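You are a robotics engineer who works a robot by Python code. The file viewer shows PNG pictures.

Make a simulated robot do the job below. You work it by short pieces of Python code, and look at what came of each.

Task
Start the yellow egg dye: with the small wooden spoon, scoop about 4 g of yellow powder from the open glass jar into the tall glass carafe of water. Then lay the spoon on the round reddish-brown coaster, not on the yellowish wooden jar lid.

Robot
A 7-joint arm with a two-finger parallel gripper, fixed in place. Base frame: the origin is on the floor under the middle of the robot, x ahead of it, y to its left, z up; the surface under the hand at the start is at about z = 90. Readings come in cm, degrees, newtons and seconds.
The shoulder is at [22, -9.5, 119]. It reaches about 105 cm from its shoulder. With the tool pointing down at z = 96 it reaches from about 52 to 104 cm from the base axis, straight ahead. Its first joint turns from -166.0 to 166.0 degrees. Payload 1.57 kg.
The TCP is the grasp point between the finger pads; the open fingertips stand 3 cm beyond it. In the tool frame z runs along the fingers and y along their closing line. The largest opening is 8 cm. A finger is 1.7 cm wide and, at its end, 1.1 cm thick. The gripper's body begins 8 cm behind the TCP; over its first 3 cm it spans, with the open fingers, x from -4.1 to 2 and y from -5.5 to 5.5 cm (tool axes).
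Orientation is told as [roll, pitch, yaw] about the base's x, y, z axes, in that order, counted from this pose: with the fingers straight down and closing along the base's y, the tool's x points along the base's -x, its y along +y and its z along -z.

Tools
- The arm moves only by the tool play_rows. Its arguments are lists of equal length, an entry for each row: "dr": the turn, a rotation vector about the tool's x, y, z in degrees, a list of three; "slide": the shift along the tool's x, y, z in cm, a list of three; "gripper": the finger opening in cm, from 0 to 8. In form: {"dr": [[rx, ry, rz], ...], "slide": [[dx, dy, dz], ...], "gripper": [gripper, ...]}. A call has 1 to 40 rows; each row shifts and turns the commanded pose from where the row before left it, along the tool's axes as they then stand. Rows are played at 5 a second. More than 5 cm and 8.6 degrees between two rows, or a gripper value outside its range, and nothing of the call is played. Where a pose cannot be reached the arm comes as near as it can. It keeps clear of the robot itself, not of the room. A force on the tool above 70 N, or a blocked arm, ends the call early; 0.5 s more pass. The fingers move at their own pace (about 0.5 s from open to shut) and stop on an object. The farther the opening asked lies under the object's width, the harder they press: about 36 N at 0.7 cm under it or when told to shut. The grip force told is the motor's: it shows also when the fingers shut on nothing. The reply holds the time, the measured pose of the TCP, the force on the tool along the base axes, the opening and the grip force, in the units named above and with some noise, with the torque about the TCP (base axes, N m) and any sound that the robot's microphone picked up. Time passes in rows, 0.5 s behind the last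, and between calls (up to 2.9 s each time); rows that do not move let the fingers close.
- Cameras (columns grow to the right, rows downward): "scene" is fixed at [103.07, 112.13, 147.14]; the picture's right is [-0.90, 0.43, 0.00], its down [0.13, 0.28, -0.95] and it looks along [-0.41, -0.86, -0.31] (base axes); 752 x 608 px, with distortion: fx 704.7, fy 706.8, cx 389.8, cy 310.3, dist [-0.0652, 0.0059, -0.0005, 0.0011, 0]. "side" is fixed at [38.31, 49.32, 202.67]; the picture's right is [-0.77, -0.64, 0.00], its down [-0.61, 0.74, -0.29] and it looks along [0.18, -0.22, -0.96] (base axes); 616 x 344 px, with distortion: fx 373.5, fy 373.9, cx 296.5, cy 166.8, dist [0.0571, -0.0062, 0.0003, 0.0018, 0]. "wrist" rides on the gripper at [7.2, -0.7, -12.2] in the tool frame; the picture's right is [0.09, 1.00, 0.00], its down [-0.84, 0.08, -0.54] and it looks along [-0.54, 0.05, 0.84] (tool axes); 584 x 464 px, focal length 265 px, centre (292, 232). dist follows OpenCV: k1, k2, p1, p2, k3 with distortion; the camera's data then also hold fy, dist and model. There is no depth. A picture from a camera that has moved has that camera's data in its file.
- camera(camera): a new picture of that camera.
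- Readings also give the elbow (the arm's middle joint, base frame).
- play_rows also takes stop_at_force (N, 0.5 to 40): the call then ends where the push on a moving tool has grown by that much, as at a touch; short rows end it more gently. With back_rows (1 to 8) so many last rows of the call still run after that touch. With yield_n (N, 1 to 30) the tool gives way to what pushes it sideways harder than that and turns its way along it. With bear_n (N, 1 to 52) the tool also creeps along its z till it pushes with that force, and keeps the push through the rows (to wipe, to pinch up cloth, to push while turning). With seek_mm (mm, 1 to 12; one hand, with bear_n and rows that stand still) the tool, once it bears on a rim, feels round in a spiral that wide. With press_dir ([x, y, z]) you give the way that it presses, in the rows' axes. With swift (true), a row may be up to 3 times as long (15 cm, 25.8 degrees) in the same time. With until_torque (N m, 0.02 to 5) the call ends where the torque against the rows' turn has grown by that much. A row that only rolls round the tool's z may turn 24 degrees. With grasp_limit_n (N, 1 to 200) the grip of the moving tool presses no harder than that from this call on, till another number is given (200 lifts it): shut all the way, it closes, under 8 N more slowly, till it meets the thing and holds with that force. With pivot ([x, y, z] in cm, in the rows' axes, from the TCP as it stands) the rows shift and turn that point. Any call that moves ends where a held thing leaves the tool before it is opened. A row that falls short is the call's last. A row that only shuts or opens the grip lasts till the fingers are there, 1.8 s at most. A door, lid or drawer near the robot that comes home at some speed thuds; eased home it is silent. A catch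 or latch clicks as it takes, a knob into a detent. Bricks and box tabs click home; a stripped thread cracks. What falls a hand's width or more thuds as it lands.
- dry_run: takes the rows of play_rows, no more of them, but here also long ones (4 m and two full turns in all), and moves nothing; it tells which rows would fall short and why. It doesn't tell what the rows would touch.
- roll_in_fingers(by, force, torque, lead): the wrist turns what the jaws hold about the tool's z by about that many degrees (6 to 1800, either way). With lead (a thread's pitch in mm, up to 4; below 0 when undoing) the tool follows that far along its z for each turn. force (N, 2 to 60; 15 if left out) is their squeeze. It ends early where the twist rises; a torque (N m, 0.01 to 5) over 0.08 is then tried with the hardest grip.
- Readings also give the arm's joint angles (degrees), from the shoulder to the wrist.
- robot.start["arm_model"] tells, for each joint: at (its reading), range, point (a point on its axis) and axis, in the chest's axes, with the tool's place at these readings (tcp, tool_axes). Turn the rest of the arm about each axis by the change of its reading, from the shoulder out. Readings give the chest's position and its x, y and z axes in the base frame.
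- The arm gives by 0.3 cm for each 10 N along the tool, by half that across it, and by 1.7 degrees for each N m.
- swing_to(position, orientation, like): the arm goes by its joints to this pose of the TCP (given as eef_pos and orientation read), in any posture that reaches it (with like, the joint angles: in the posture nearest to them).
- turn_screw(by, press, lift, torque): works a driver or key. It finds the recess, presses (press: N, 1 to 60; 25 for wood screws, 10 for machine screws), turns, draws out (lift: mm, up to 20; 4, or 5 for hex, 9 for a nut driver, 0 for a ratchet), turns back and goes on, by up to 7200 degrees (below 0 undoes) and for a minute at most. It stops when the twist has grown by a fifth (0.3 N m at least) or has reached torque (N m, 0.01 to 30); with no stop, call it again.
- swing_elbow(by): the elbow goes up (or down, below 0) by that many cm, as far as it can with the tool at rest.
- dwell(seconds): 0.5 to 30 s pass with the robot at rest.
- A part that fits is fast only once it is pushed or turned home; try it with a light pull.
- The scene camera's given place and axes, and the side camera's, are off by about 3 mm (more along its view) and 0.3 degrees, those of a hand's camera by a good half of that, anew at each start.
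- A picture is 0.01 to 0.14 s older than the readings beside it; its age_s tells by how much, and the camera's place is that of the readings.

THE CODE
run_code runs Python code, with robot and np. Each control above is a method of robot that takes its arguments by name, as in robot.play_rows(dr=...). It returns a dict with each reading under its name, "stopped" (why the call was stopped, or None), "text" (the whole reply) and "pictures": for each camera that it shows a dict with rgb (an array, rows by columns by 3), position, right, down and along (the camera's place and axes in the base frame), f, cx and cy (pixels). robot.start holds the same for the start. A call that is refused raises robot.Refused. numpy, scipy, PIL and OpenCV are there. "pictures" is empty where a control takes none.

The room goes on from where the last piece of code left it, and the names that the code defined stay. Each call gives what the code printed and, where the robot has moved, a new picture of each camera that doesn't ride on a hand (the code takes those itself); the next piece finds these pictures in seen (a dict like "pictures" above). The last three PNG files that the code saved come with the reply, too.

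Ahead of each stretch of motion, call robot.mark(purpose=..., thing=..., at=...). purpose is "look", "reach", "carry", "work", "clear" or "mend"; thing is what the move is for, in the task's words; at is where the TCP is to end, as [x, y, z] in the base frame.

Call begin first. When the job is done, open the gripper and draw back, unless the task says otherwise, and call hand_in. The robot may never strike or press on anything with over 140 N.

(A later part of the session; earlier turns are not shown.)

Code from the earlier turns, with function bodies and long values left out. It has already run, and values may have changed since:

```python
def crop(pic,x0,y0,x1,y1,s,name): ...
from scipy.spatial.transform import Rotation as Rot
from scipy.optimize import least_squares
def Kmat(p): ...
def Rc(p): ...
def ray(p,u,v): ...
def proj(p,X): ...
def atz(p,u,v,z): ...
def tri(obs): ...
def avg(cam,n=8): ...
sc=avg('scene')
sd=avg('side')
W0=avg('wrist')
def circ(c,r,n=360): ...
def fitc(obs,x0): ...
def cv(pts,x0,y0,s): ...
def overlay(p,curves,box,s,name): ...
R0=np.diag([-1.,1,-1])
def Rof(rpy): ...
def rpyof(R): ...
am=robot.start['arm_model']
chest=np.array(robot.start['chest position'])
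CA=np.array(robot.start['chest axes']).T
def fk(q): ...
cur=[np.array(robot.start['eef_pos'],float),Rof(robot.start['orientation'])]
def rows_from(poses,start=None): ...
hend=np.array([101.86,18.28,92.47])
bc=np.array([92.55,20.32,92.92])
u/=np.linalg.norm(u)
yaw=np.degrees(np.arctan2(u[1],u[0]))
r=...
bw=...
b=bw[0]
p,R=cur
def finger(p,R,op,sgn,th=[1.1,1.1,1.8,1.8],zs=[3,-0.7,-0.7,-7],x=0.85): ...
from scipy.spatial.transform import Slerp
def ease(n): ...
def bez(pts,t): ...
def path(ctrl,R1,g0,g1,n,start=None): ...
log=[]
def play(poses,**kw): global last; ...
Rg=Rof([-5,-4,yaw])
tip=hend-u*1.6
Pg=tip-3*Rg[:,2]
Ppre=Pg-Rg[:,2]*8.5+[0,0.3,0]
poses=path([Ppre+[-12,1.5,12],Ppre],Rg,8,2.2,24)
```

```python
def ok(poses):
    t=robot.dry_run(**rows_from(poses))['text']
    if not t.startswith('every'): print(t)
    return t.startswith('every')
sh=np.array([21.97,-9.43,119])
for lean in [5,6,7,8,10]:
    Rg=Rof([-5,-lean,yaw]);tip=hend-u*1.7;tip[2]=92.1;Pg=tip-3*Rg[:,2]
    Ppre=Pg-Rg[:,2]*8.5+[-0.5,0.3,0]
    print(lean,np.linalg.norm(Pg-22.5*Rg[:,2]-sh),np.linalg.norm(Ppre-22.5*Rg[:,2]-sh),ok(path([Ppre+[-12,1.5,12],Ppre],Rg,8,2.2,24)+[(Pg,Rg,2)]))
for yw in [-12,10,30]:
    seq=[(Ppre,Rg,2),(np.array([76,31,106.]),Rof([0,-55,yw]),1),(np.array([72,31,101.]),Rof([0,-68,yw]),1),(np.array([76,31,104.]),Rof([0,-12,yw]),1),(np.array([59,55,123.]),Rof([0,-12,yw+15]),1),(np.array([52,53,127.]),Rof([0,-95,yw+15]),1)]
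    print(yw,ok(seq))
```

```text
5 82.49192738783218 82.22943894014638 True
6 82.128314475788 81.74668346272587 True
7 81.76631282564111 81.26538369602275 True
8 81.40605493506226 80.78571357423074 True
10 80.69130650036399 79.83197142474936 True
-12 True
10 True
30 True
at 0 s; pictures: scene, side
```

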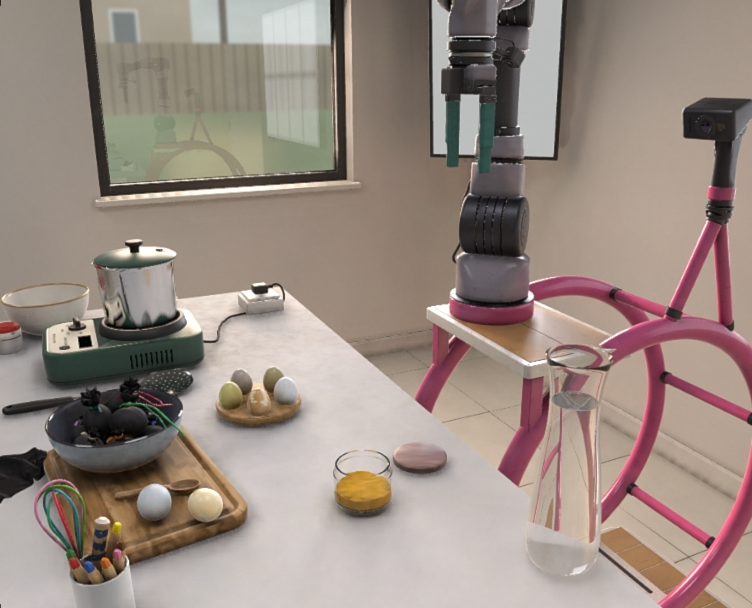

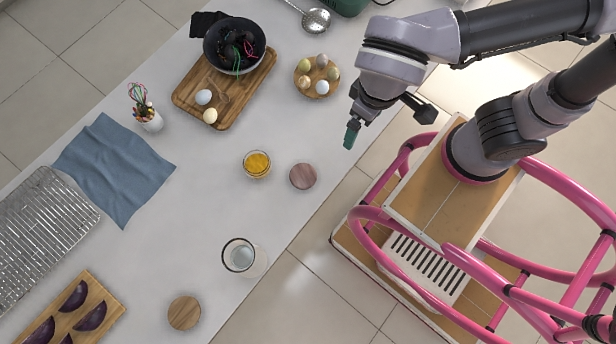

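```python
Rg=Rof([-5,-7,yaw]);tip=hend-u*1.7;tip[2]=92.1;Pg=tip-3*Rg[:,2]
Ppre=Pg-Rg[:,2]*7.5+[-0.3,0.3,0]
poses=path([Ppre+[-12,1.5,12],Ppre],Rg,8,2.2,22)
if ok(poses):
    robot.mark(purpose='reach',thing='small wooden spoon',at=Pg.tolist())
    play(poses)
    W1=avg('wrist');crop(W1,0,0,584,464,2,'a.png');crop(W1,200,40,380,240,6,'b.png')
```

```text
clock: 4.9
eef_pos: [98.76, 20.14, 102.39]
orientation: [-5.1, -6.7, -12.3]
contact_force: [0.2, -0.2, -0.1]
moment: [0.02, -0.05, -0.04]
opening: 2.31
grip_force: 0.0
joint angles: [-25.0, 72.2, -7.0, 29.3, -28.4, 90.7, 9.2]
elbow: [60.88, 8.5, 128.55]
joints allow a turn about the tool's z of: [170.0, -190.0]
chest position: [22.13, 0.08, 118.96]
chest axes: [[1.0, 0.0, -0.0013], [0.0, 1.0, -0.0002], [0.0013, 0.0002, 1.0]]
cmd [ 98.85  20.11 102.48] [ -5.   -7.  -12.4] stopped None
at 5 s; pictures: scene, side, a.png, b.png
```

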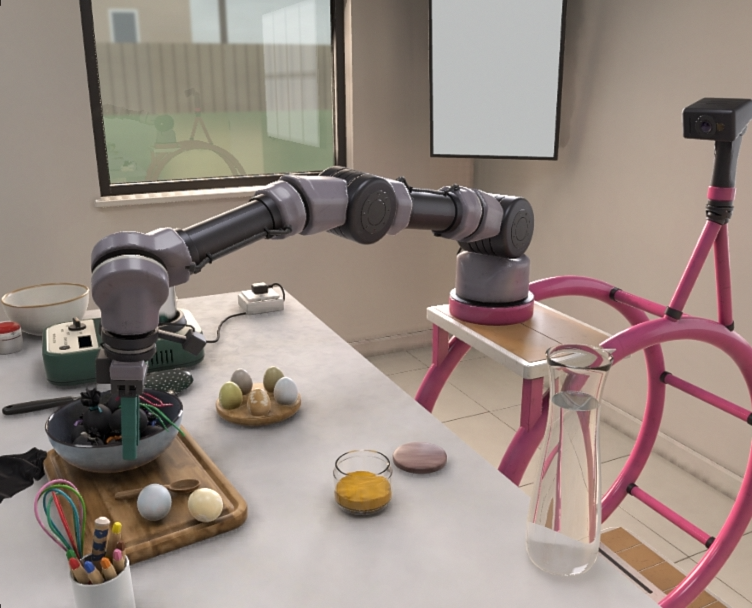

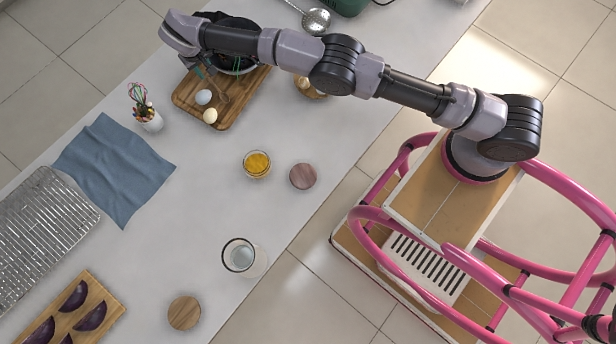

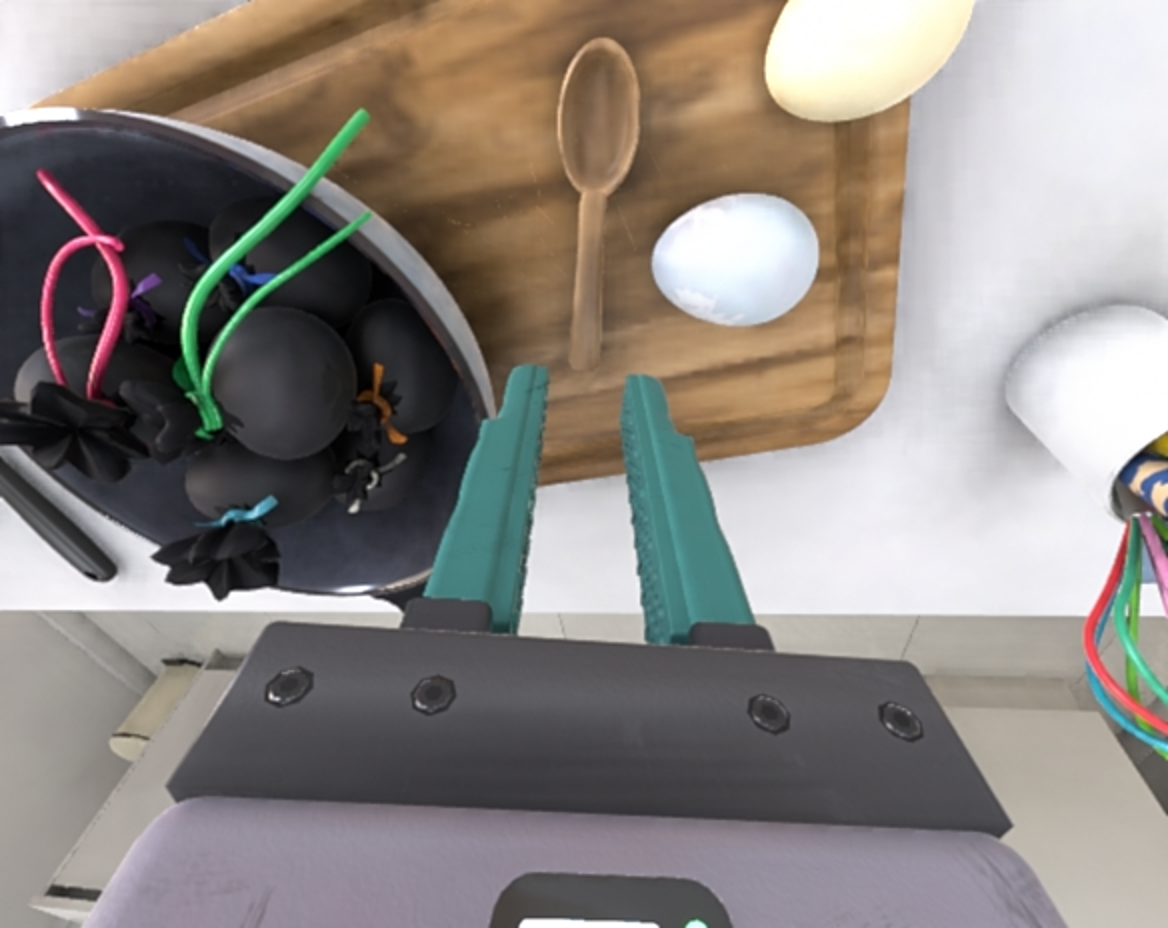

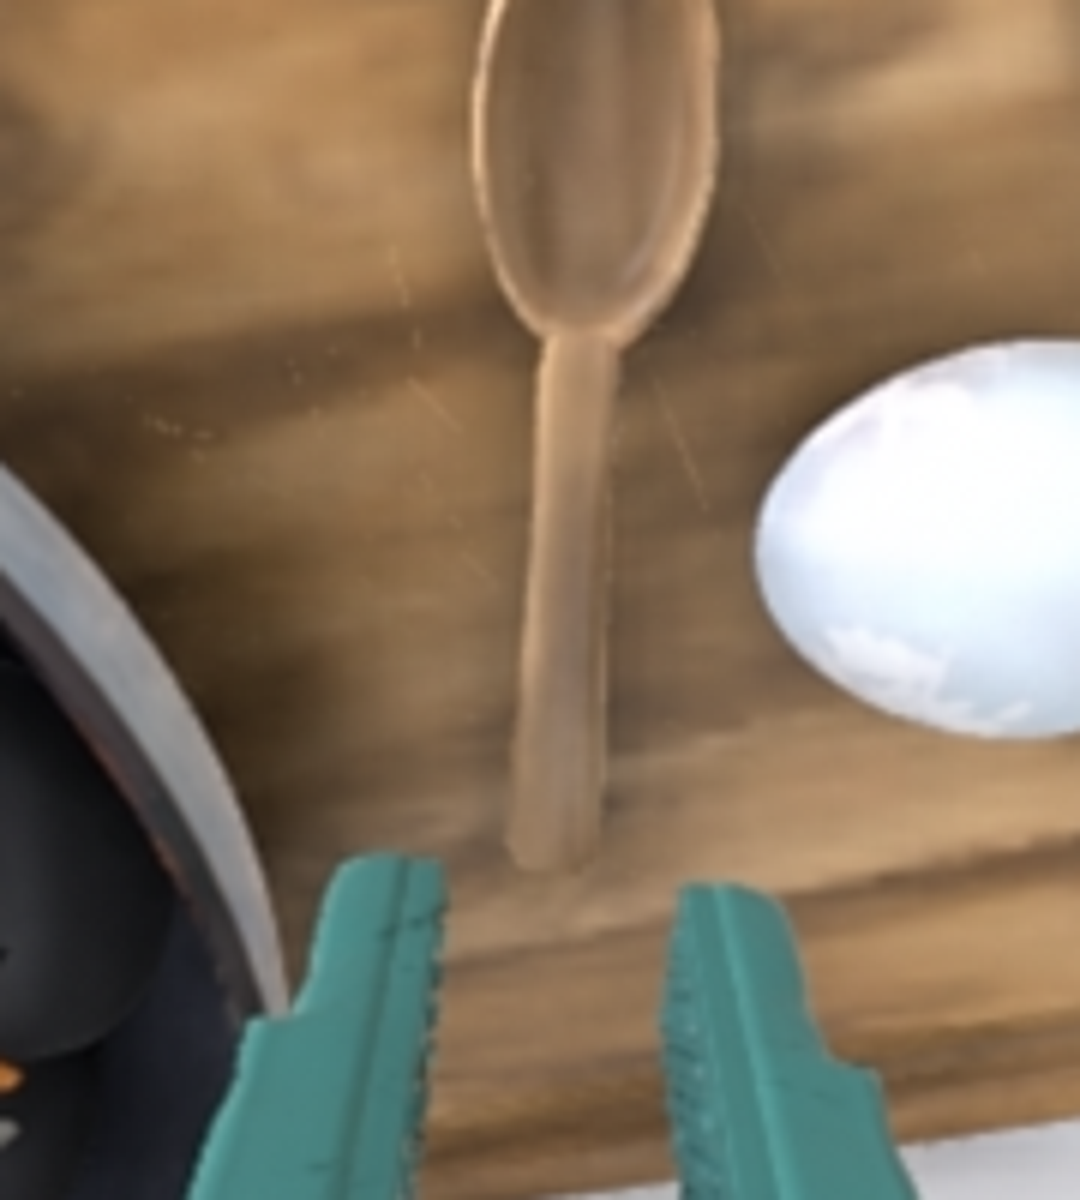

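```python
sc1=avg('scene')
def c1(u,v,x0,y0,s): return (u/s+x0-.5,v/s+y0-.5)
print('end',tri([(sc,*c1(211,328,80,440,6)),(W1,*c1(550,870,200,40,6))]))
print('neck',tri([(sc,*c1(530,282,80,440,6)),(W1,*c1(582,335,200,40,6))]))
print('tip',tri([(sc,*c1(721,256,80,440,6)),(W1,*c1(604,38,0,0,2))]))
print('green',tri([(sc,*c1(660,305,20,360,4)),(W1,*c1(364,112,0,0,2))]))
print('egg',tri([(sc,*c1(447,372,80,440,6)),(W1,*c1(736,259,0,0,2))]))
for z in [92.3,92.6]:
    print([atz(W1,*c1(a,b,200,40,6),z).round(2) for a,b in [(510,840),(600,845),(520,680),(606,685),(540,380),(616,385)]])
print([atz(W1,*c1(a,b,200,40,6),98.7).round(2) for a,b in [(0,570),(150,785),(220,920),(265,1010),(290,1000)]])
p=np.array(last['eef_pos']);R=Rof(last['orientation'])
fs=[finger(p,R,2.3,1),finger(p,R,2.3,-1),finger(p,R,2.3,1,x=-.85),finger(p,R,2.3,-1,x=-.85)]
overlay(W1,fs+[circ(b[:3],b[3])],(0,0,420,330),3,'a.png')
overlay(sc1,fs,(100,420,220,530),9,'b.png')
crop(W1,260,10,340,110,10,'c.png')
```

```text
end (array([101.84,  18.6 ,  92.6 ]), [array([0.6, 0.3]), array([-0.2,  0.9])])
neck (array([94.64, 20.02, 92.87]), [array([0.6, 0.1]), array([-0.1,  1.2])])
tip (array([90.36, 20.89, 93.  ]), [array([-0.1,  0.1]), array([ 0. , -0.3])])
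green (array([91.03, 14.83, 97.68]), [array([-0.1,  0.1]), array([-0. , -0.5])])
egg (array([97.14, 24.9 , 93.94]), [array([0.4, 0.1]), array([-0.2,  0.8])])
[array([101.36,  18.04,  92.3 ]), array([101.55,  19.38,  92.3 ]), array([98.91, 18.57, 92.3 ]), array([99.1 , 19.76, 92.3 ]), array([95.11, 19.39, 92.3 ]), array([95.28, 20.33, 92.3 ])]
[array([101.2,  18.1,  92.6]), array([101.4 ,  19.42,  92.6 ]), array([98.8 , 18.62, 92.6 ]), array([98.98, 19.79, 92.6 ]), array([95.05, 19.43, 92.6 ]), array([95.21, 20.35, 92.6 ])]
[array([94.81, 14.83, 98.7 ]), array([97.14, 15.64, 98.7 ]), array([98.79, 15.96, 98.7 ]), array([100.01,  16.16,  98.7 ]), array([99.89, 16.49, 98.7 ])]
at 5 s; pictures: a.png, b.png, c.png
```

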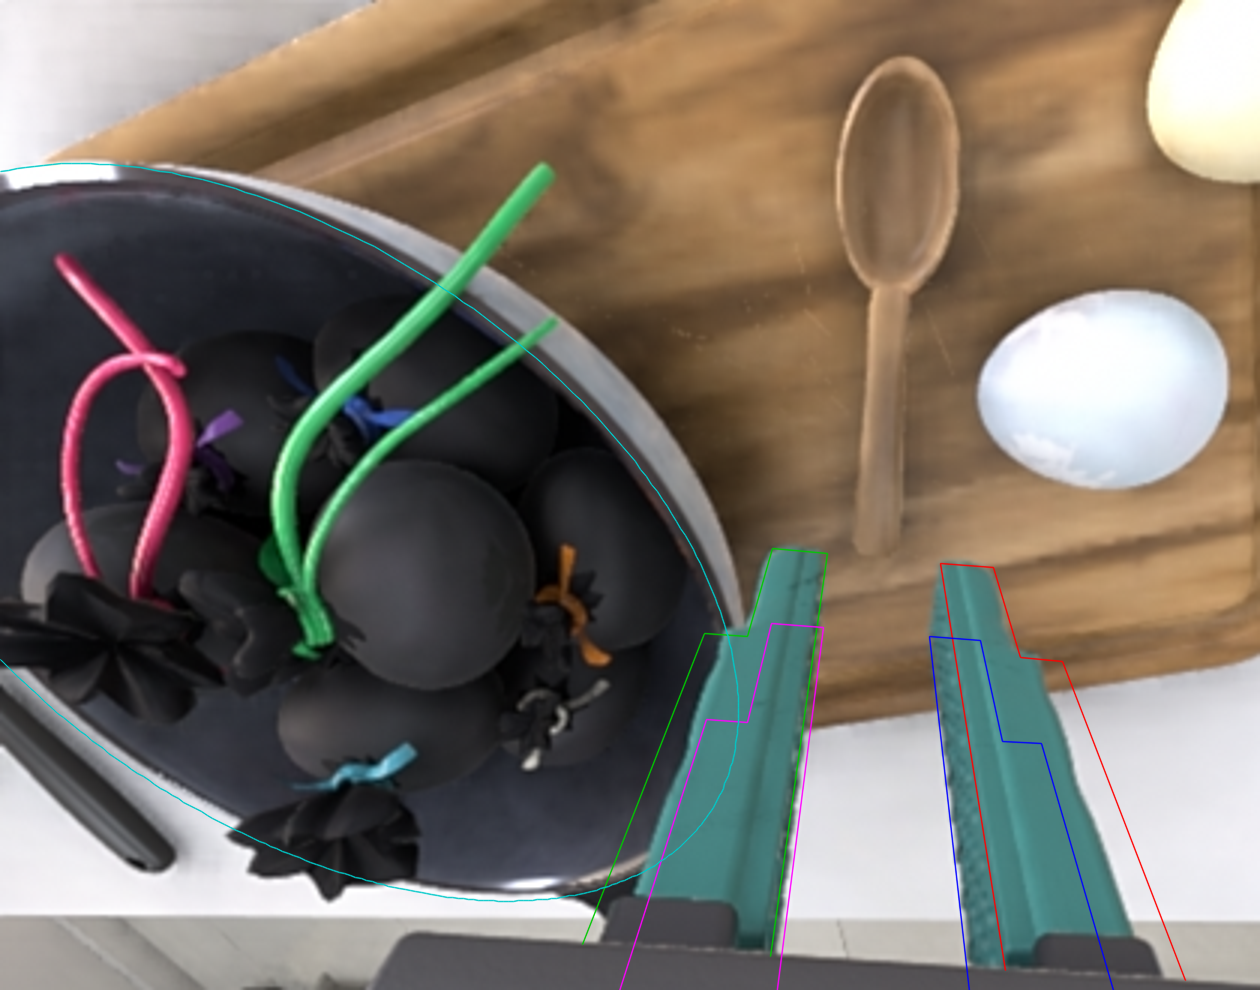

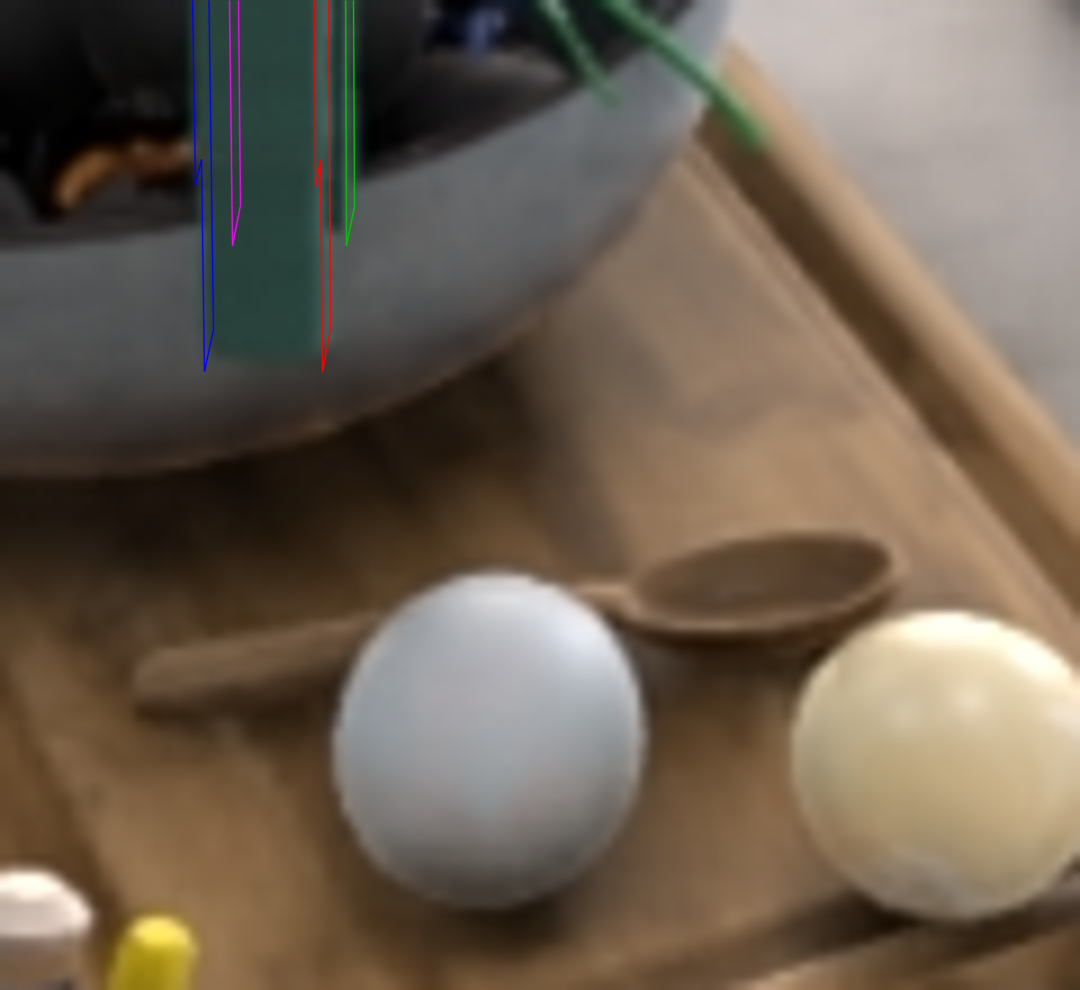

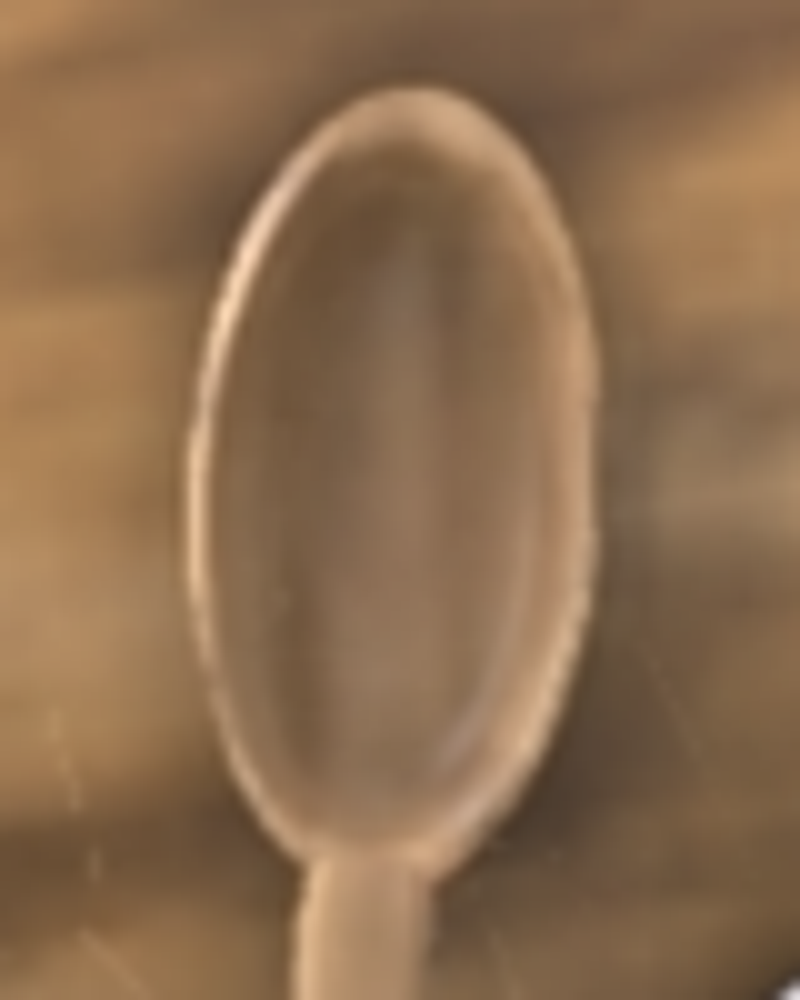

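```python
yaw=-11.2
Rg=Rof([-2,-6,yaw]);tip=np.array([100.1,18.97,92.0]);Pg=tip-3*Rg[:,2]
poses=path([Pg-Rg[:,2]*3+[0,0.1,0],Pg],Rg,2.0,2.0,14)
if ok(poses):
    robot.mark(purpose='reach',thing='small wooden spoon',at=Pg.tolist())
    play(poses,stop_at_force=3)
    W2=avg('wrist');crop(W2,150,0,450,300,4,'a.png');sc2=avg('scene');crop(sc2,90,420,230,530,8,'b.png')
```

```text
clock: 9.1
eef_pos: [99.62, 19.17, 95.07]
orientation: [-2.4, -6.2, -11.4]
contact_force: [1.1, 0.3, 1.2]
moment: [0.01, 0.01, 0.02]
opening: 2.0
grip_force: 0.2
joint angles: [-22.8, 76.1, -4.2, 31.6, -24.5, 80.8, 10.9]
elbow: [62.08, 7.23, 125.48]
joints allow a turn about the tool's z of: [170.0, -190.0]
chest position: [22.12, 0.07, 118.97]
chest axes: [[1.0, 0.0, -0.0012], [0.0, 1.0, -0.0001], [0.0012, 0.0001, 1.0]]
stopped in row 14: the force on the tool changed by as much as was asked; the commanded pose now lies on the row's line, as far along as the tool got
cmd [99.81 19.13 94.98] [ -2.   -6.  -11.2] stopped stopped in row 14: the force on the tool changed by as much as was asked; the commanded pose now lies on the row's line, as far along as the tool got
at 9 s; pictures: scene, side, a.png, b.png
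```

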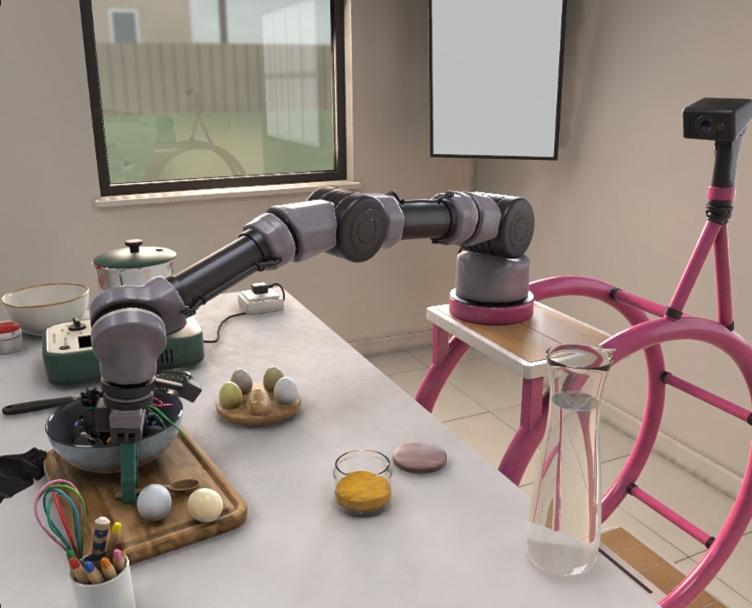

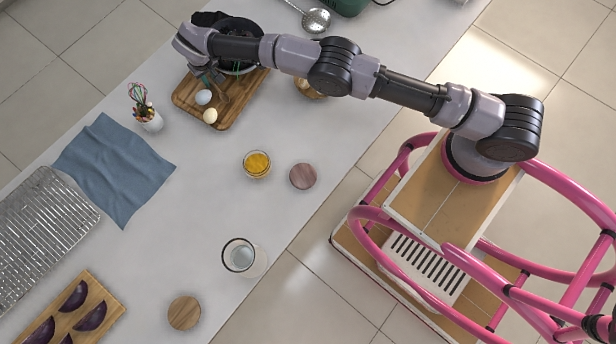

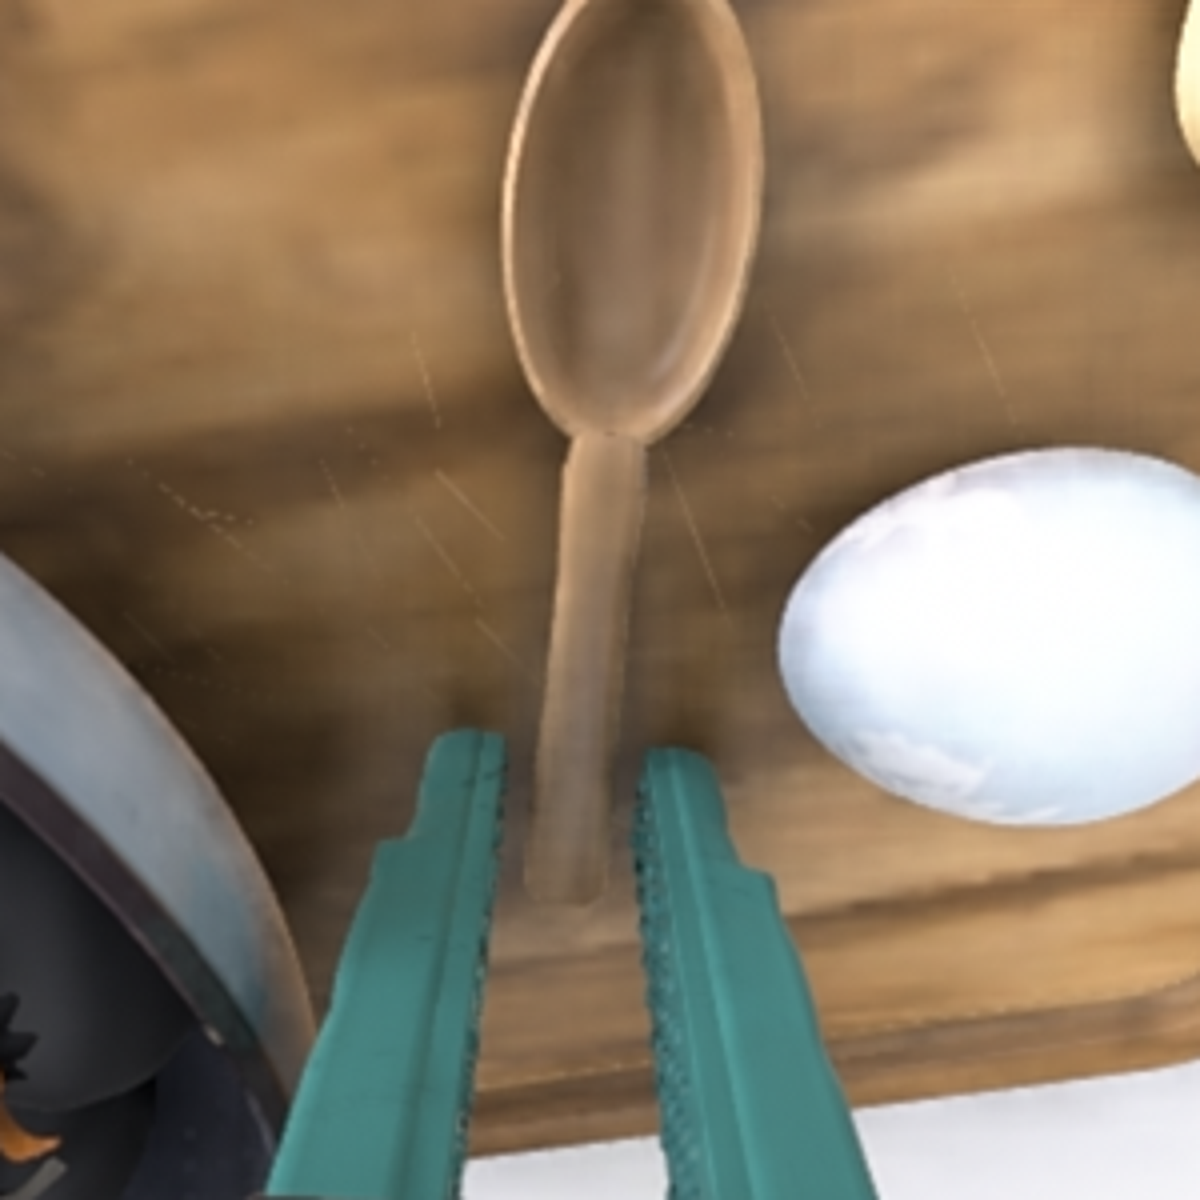

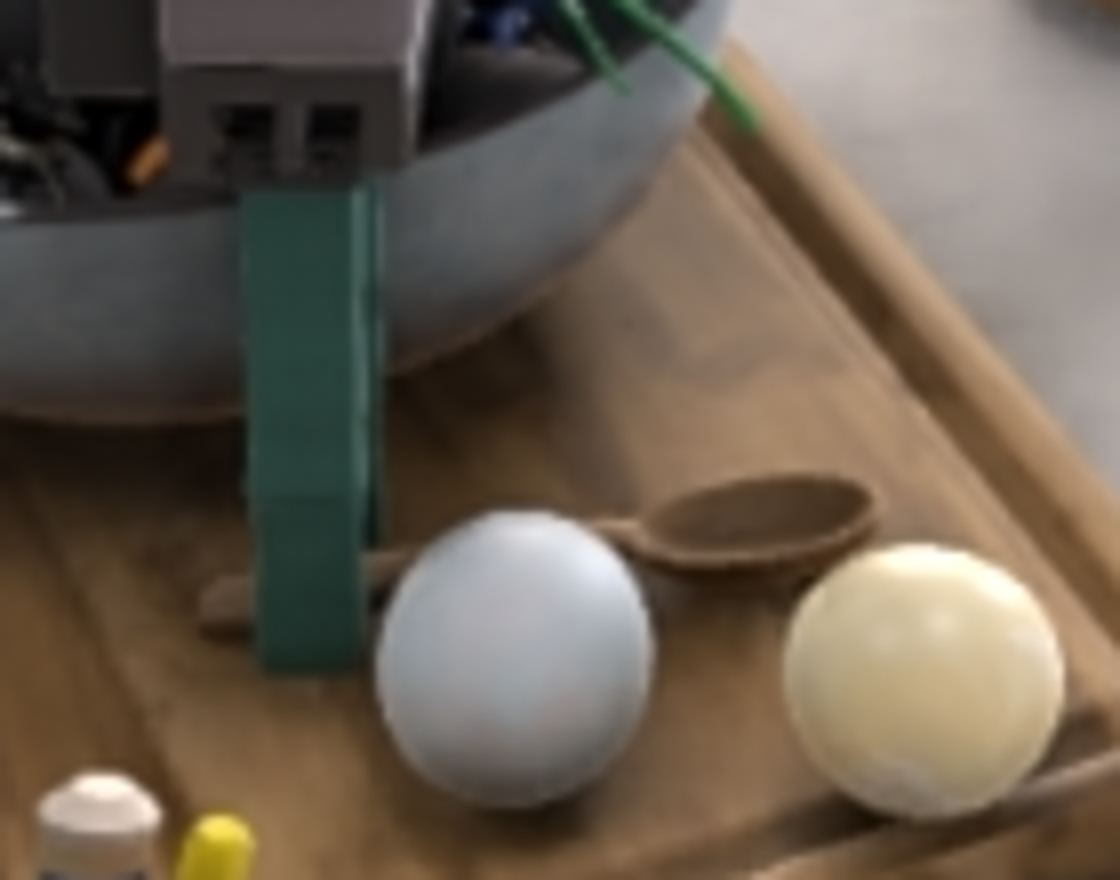

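```python
robot.mark(purpose='reach',thing='small wooden spoon',at=cur[0].tolist())
play([(cur[0],cur[1],0)],grasp_limit_n=35)
W3=avg('wrist');crop(W3,150,0,450,300,4,'a.png');sc3=avg('scene');crop(sc3,90,420,230,530,8,'b.png');g3=last
```

```text
clock: 10.5
eef_pos: [99.74, 19.1, 95.35]
orientation: [-2.4, -6.3, -10.9]
contact_force: [0.4, -0.8, 0.1]
mean force: [0.45, 0.39, 1.13]
moment: [0.0, -0.02, 0.0]
opening: 1.16
grip_force: 36.1
joint angles: [-22.8, 75.8, -4.1, 32.2, -24.5, 80.5, 10.5]
elbow: [61.82, 6.63, 125.86]
joints allow a turn about the tool's z of: [170.0, -190.0]
chest position: [22.12, 0.06, 118.97]
chest axes: [[1.0, 0.0, -0.0012], [0.0, 1.0, -0.0001], [0.0012, 0.0001, 1.0]]
cmd [99.62 19.17 95.07] [ -2.4  -6.2 -11.4] stopped None
at 11 s; pictures: scene, side, a.png, b.png
```

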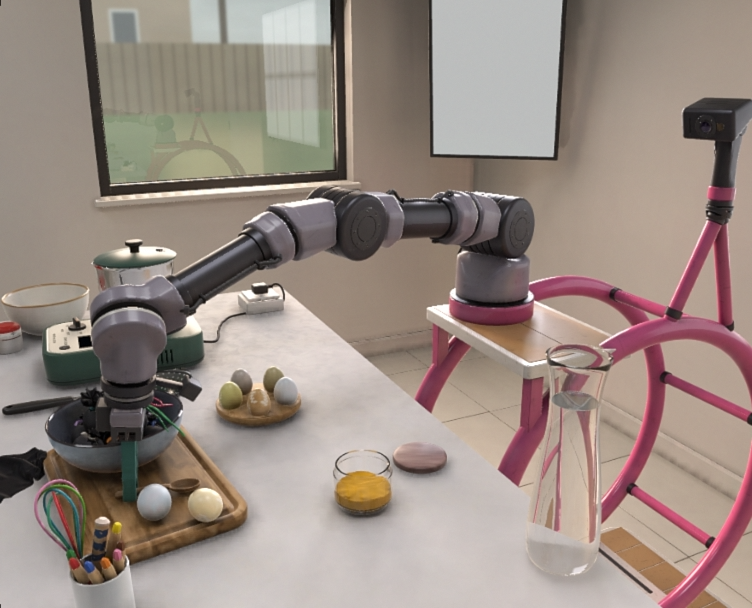

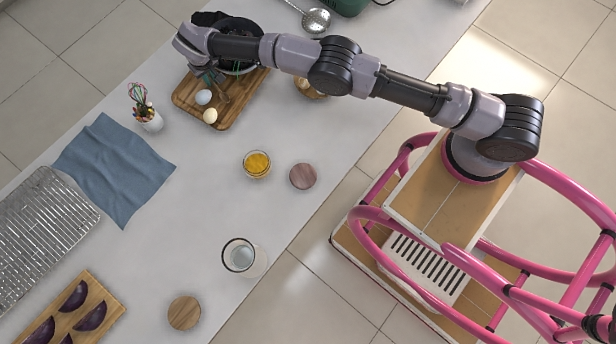

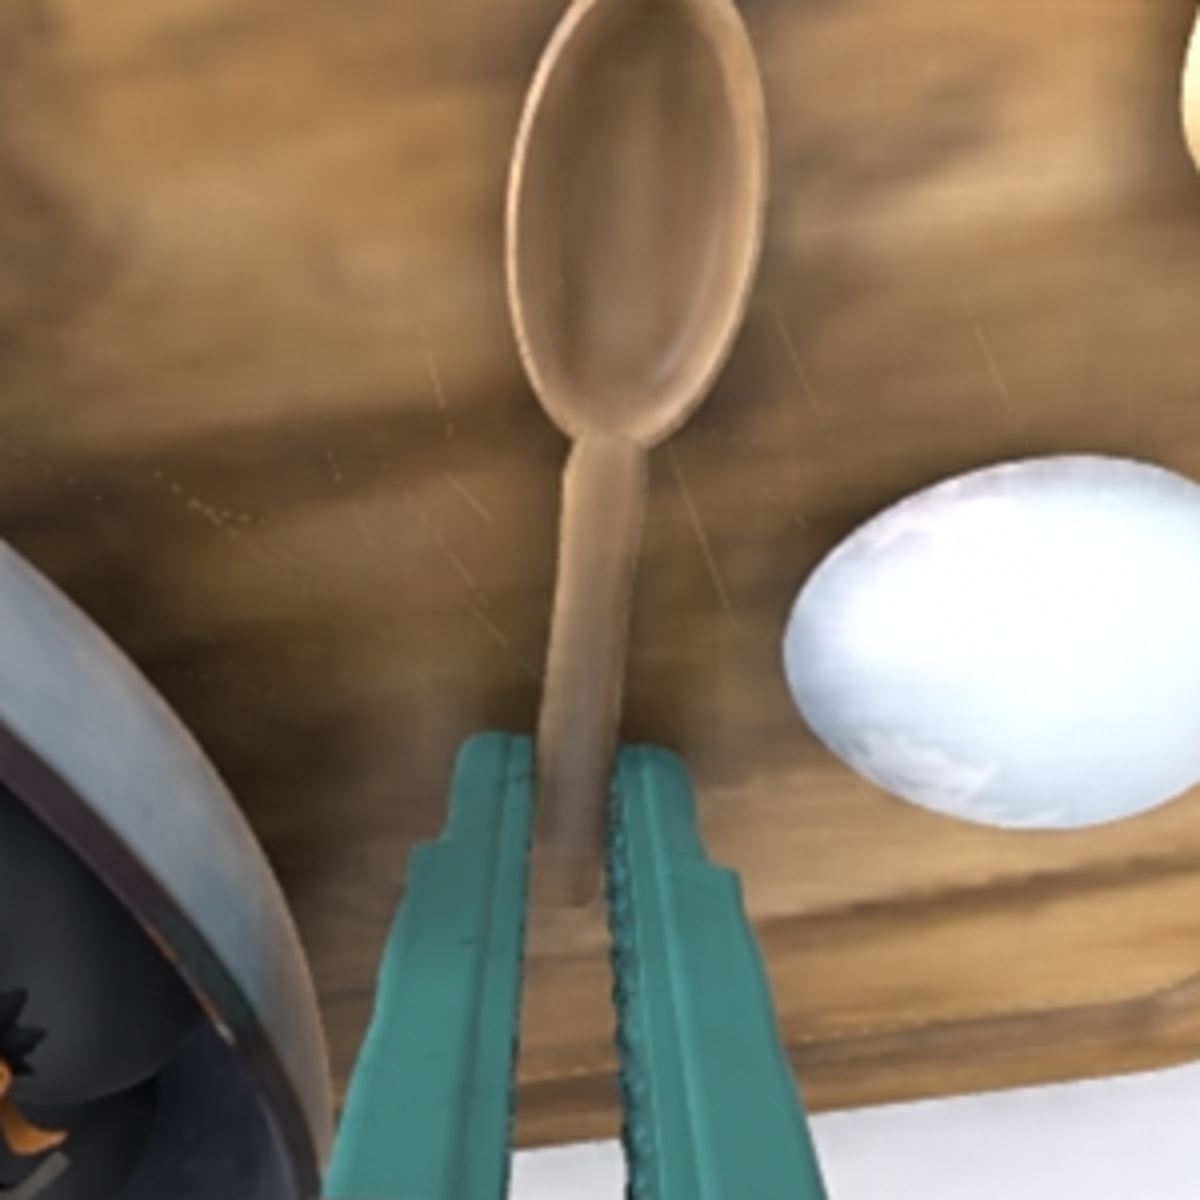

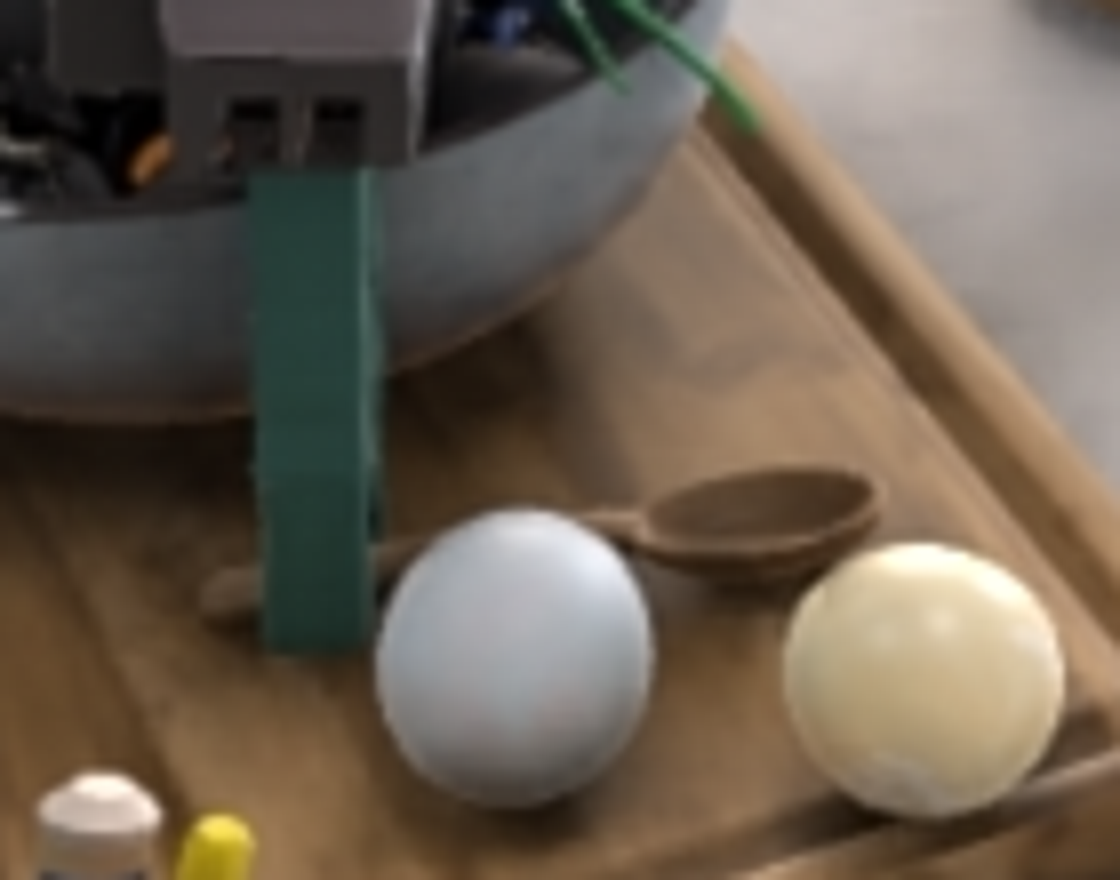

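```python
def ell(x,n=1500):
    t=np.linspace(0,2*np.pi,n);R=Rot.from_euler('xyz',x[3:6],degrees=True).as_matrix()
    return x[:3]+np.c_[x[6]*np.cos(t),x[7]*np.sin(t),0*t]@R.T
def fite(obs,x0):
    def f(x):
        out=[]
        for p,pts in obs:
            q=proj(p,ell(x,4000))
            for pt in pts: out.append(np.min(np.linalg.norm(q-pt,axis=1)))
        return out
    s=least_squares(lambda d:f(np.array(x0)+d-1),np.ones(len(x0)),diff_step=1e-2);return (np.array(x0)+s.x-1).round(2),np.round(s.fun,1)
o1=cv([(415,86),(330,120),(250,218),(205,350),(187,500),(200,670),(245,795),(500,815),(565,700),(597,540),(598,380),(560,215),(495,120)],260,10,10)
o2=cv([(565,2),(525,80),(503,220),(515,345),(548,412),(690,410),(735,325),(763,180),(755,70),(728,2)],150,0,4)
o3=cv([(622,600),(660,563),(740,538),(820,531),(880,540),(903,565),(870,605),(790,634),(700,641),(645,628)],100,420,9)
E=fite([(W1,o1),(W2,o2),(sc1,o3)],[92.5,20.5,92.9,0,2,-11,2.2,1.5]);print(E)
E=E[0]
# tool pose at W2 from camera
def toolpose(W):
    Rt=Rc(W).T@CamR; return np.array(W['position'])-Rt@CamP,Rt
R00=Rof(robot.start['orientation']);CamR=Rc(W0)@R00;CamP=R00.T@(W0['position']-np.array(robot.start['eef_pos']));print(CamR.round(3),CamP)
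for W in (W1,W2,W3):
    p,R=toolpose(W);print(p.round(2),rpyof(R).round(1))
for i in range(3): print(robot.camera(camera='wrist')['pictures']['wrist']['position'])
p,R=toolpose(W2);print(R.T@(E[:3]-p), R.T@Rot.from_euler('xyz',E[3:6],degrees=True).as_matrix())
```

```text
(array([ 92.56,  20.47,  92.95,  -4.62,   0.3 , -11.04,   2.23,   1.37]), array([0.2, 0.1, 0.5, 0.3, 0.2, 0.4, 0.4, 0.3, 0. , 0.5, 0.4, 0.1, 0. ,
       0.5, 0.1, 0.6, 0.2, 0.1, 0.7, 0.1, 0.1, 0.4, 0.2, 0.9, 0.3, 0.1,
       0.1, 0.4, 0.3, 0.3, 0.4, 0.2, 0.4]))
[[ 0.095  0.995  0.003]
 [-0.837  0.081 -0.541]
 [-0.539  0.049  0.841]] [  7.24873232  -0.71142823 -12.1612602 ]
[ 98.84  20.14 102.35] [ -5.   -6.8 -12.6]
[99.72 19.18 95.12] [ -2.1  -6.3 -11.6]
[99.63 19.01 95.29] [ -2.3  -6.2 -11.1]
[ 91.22  20.42 106.61]
[ 91.22  20.42 106.61]
[ 91.22  20.42 106.61]
[ 7.46797268 -0.1260755   1.36538418] [[-0.99326839  0.01913376 -0.11394537]
 [ 0.0142728   0.99892153  0.0440918 ]
 [ 0.1145612   0.04212404 -0.99247579]]
at 11 s; pictures: none, as the robot has not moved
```

```python
cur[:]=[np.array([99.7,19.1,95.25]),Rof([-2.2,-6.2,-11.2])]
A0=7.5
Ct=np.array([7.47,-0.1,1.37]);at_=np.array([np.cos(np.radians(A0)),0,-np.sin(np.radians(A0))]);nt=np.array([-np.sin(np.radians(A0)),0,-np.cos(np.radians(A0))])
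Tt=Ct+2.23*at_
def spose(tip,th,yw=0,roll=0):
    R=Rof([roll,-(th+A0),yw]);return np.array(tip,float)-R@Tt,R
J=np.array([69.2,30.9])
p0,R0_=cur;t0=p0+R0_@Tt;t1=np.array([J[0]+1.0,J[1],98.5]);R1=spose(t1,52)[1]
s=Slerp([0,1],Rot.from_matrix([R0_,R1]));poses=[]
for t in ease(22):
    tp=bez([t0,t0+[-1,0.7,10],t0+[-5,2,13],t1+[2,-1,7],t1],t);w=np.clip((t-0.15)/0.85,0,1);w=w*w*(3-2*w)*0.5+0.5*w*w;R=s(w).as_matrix();poses.append((tp-R@Tt,R,0))
for P,R,g in poses[:10]: print(P.round(1),(P+R@Tt).round(1),rpyof(R).round(0))
if ok(poses):
    robot.mark(purpose='carry',thing='small wooden spoon',at=poses[-1][0].tolist())
    play(poses)
    W4=avg('wrist');sc4=avg('scene');sd4=avg('side')
    def spoon_curves(p,R):
        t=np.linspace(0,2*np.pi,80)[:,None];ey=np.array([0,1.,0])
        rim=Ct+2.23*np.cos(t)*at_+1.37*np.sin(t)*ey
        keel=Ct+2.23*np.cos(t[:40])*at_-1.0*np.sin(t[:40])*nt
        return [p+c@R.T for c in (rim,keel,np.array([Ct-2.23*at_,Ct-9.45*at_]))]
    p,R=toolpose(W4);print(p,rpyof(R))
    cs=spoon_curves(p,R)+[circ([*J,96.34],3.76),finger(p,R,1.16,1),finger(p,R,1.16,1,x=-.85)]
    overlay(W4,cs,(100,0,500,300),3,'a.png');overlay(sc4,cs,(300,350,480,530),6,'b.png');overlay(sd4,cs,(210,120,330,220),9,'c.png')
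```

```text
[99.7 19.1 95.5] [90.3 20.8 93.4] [ -2.  -6. -11.]
[99.6 19.2 96.2] [90.2 20.9 94. ] [ -2.  -6. -11.]
[99.4 19.3 97.2] [90.1 21.  95.1] [ -2.  -6. -11.]
[99.2 19.4 98.4] [89.8 21.1 96.3] [ -2.  -6. -11.]
[98.8 19.6 99.8] [89.5 21.3 97.7] [ -2.  -6. -11.]
[ 98.2  19.8 101.3] [88.9 21.5 99.1] [ -2.  -6. -11.]
[ 97.4  20.2 102.8] [ 88.1  21.9 100.5] [ -2.  -7. -11.]
[ 96.3  20.8 104.3] [ 87.1  22.4 101.7] [ -2.  -9. -11.]
[ 94.9  21.5 105.8] [ 85.8  23.  102.7] [ -1. -12. -10.]
[ 93.1  22.4 107.1] [ 84.2  23.8 103.5] [ -1. -16.  -9.]
clock: 15.2
eef_pos: [74.14, 31.02, 107.46]
orientation: [0.2, -59.3, -0.1]
contact_force: [0.2, 0.5, -1.1]
moment: [-0.03, -0.01, 0.03]
opening: 1.16
grip_force: 35.7
joint angles: [-97.5, 62.9, -66.6, 113.3, -23.5, -5.0, 94.8]
elbow: [20.86, 29.85, 137.33]
joints allow a turn about the tool's z of: [180.0, -290.0]
chest position: [22.07, 0.17, 119.04]
chest axes: [[1.0, 0.0, -0.0007], [0.0, 1.0, -0.0008], [0.0007, 0.0008, 1.0]]
cmd [ 74.18  31.   107.39] [ -0.  -59.5   0. ] stopped None
[ 74.20715727  31.06265414 107.4421763 ] [  0.54589796 -59.31718003  -0.42266309]
at 15 s; pictures: scene, side, a.png, b.png, c.png
```

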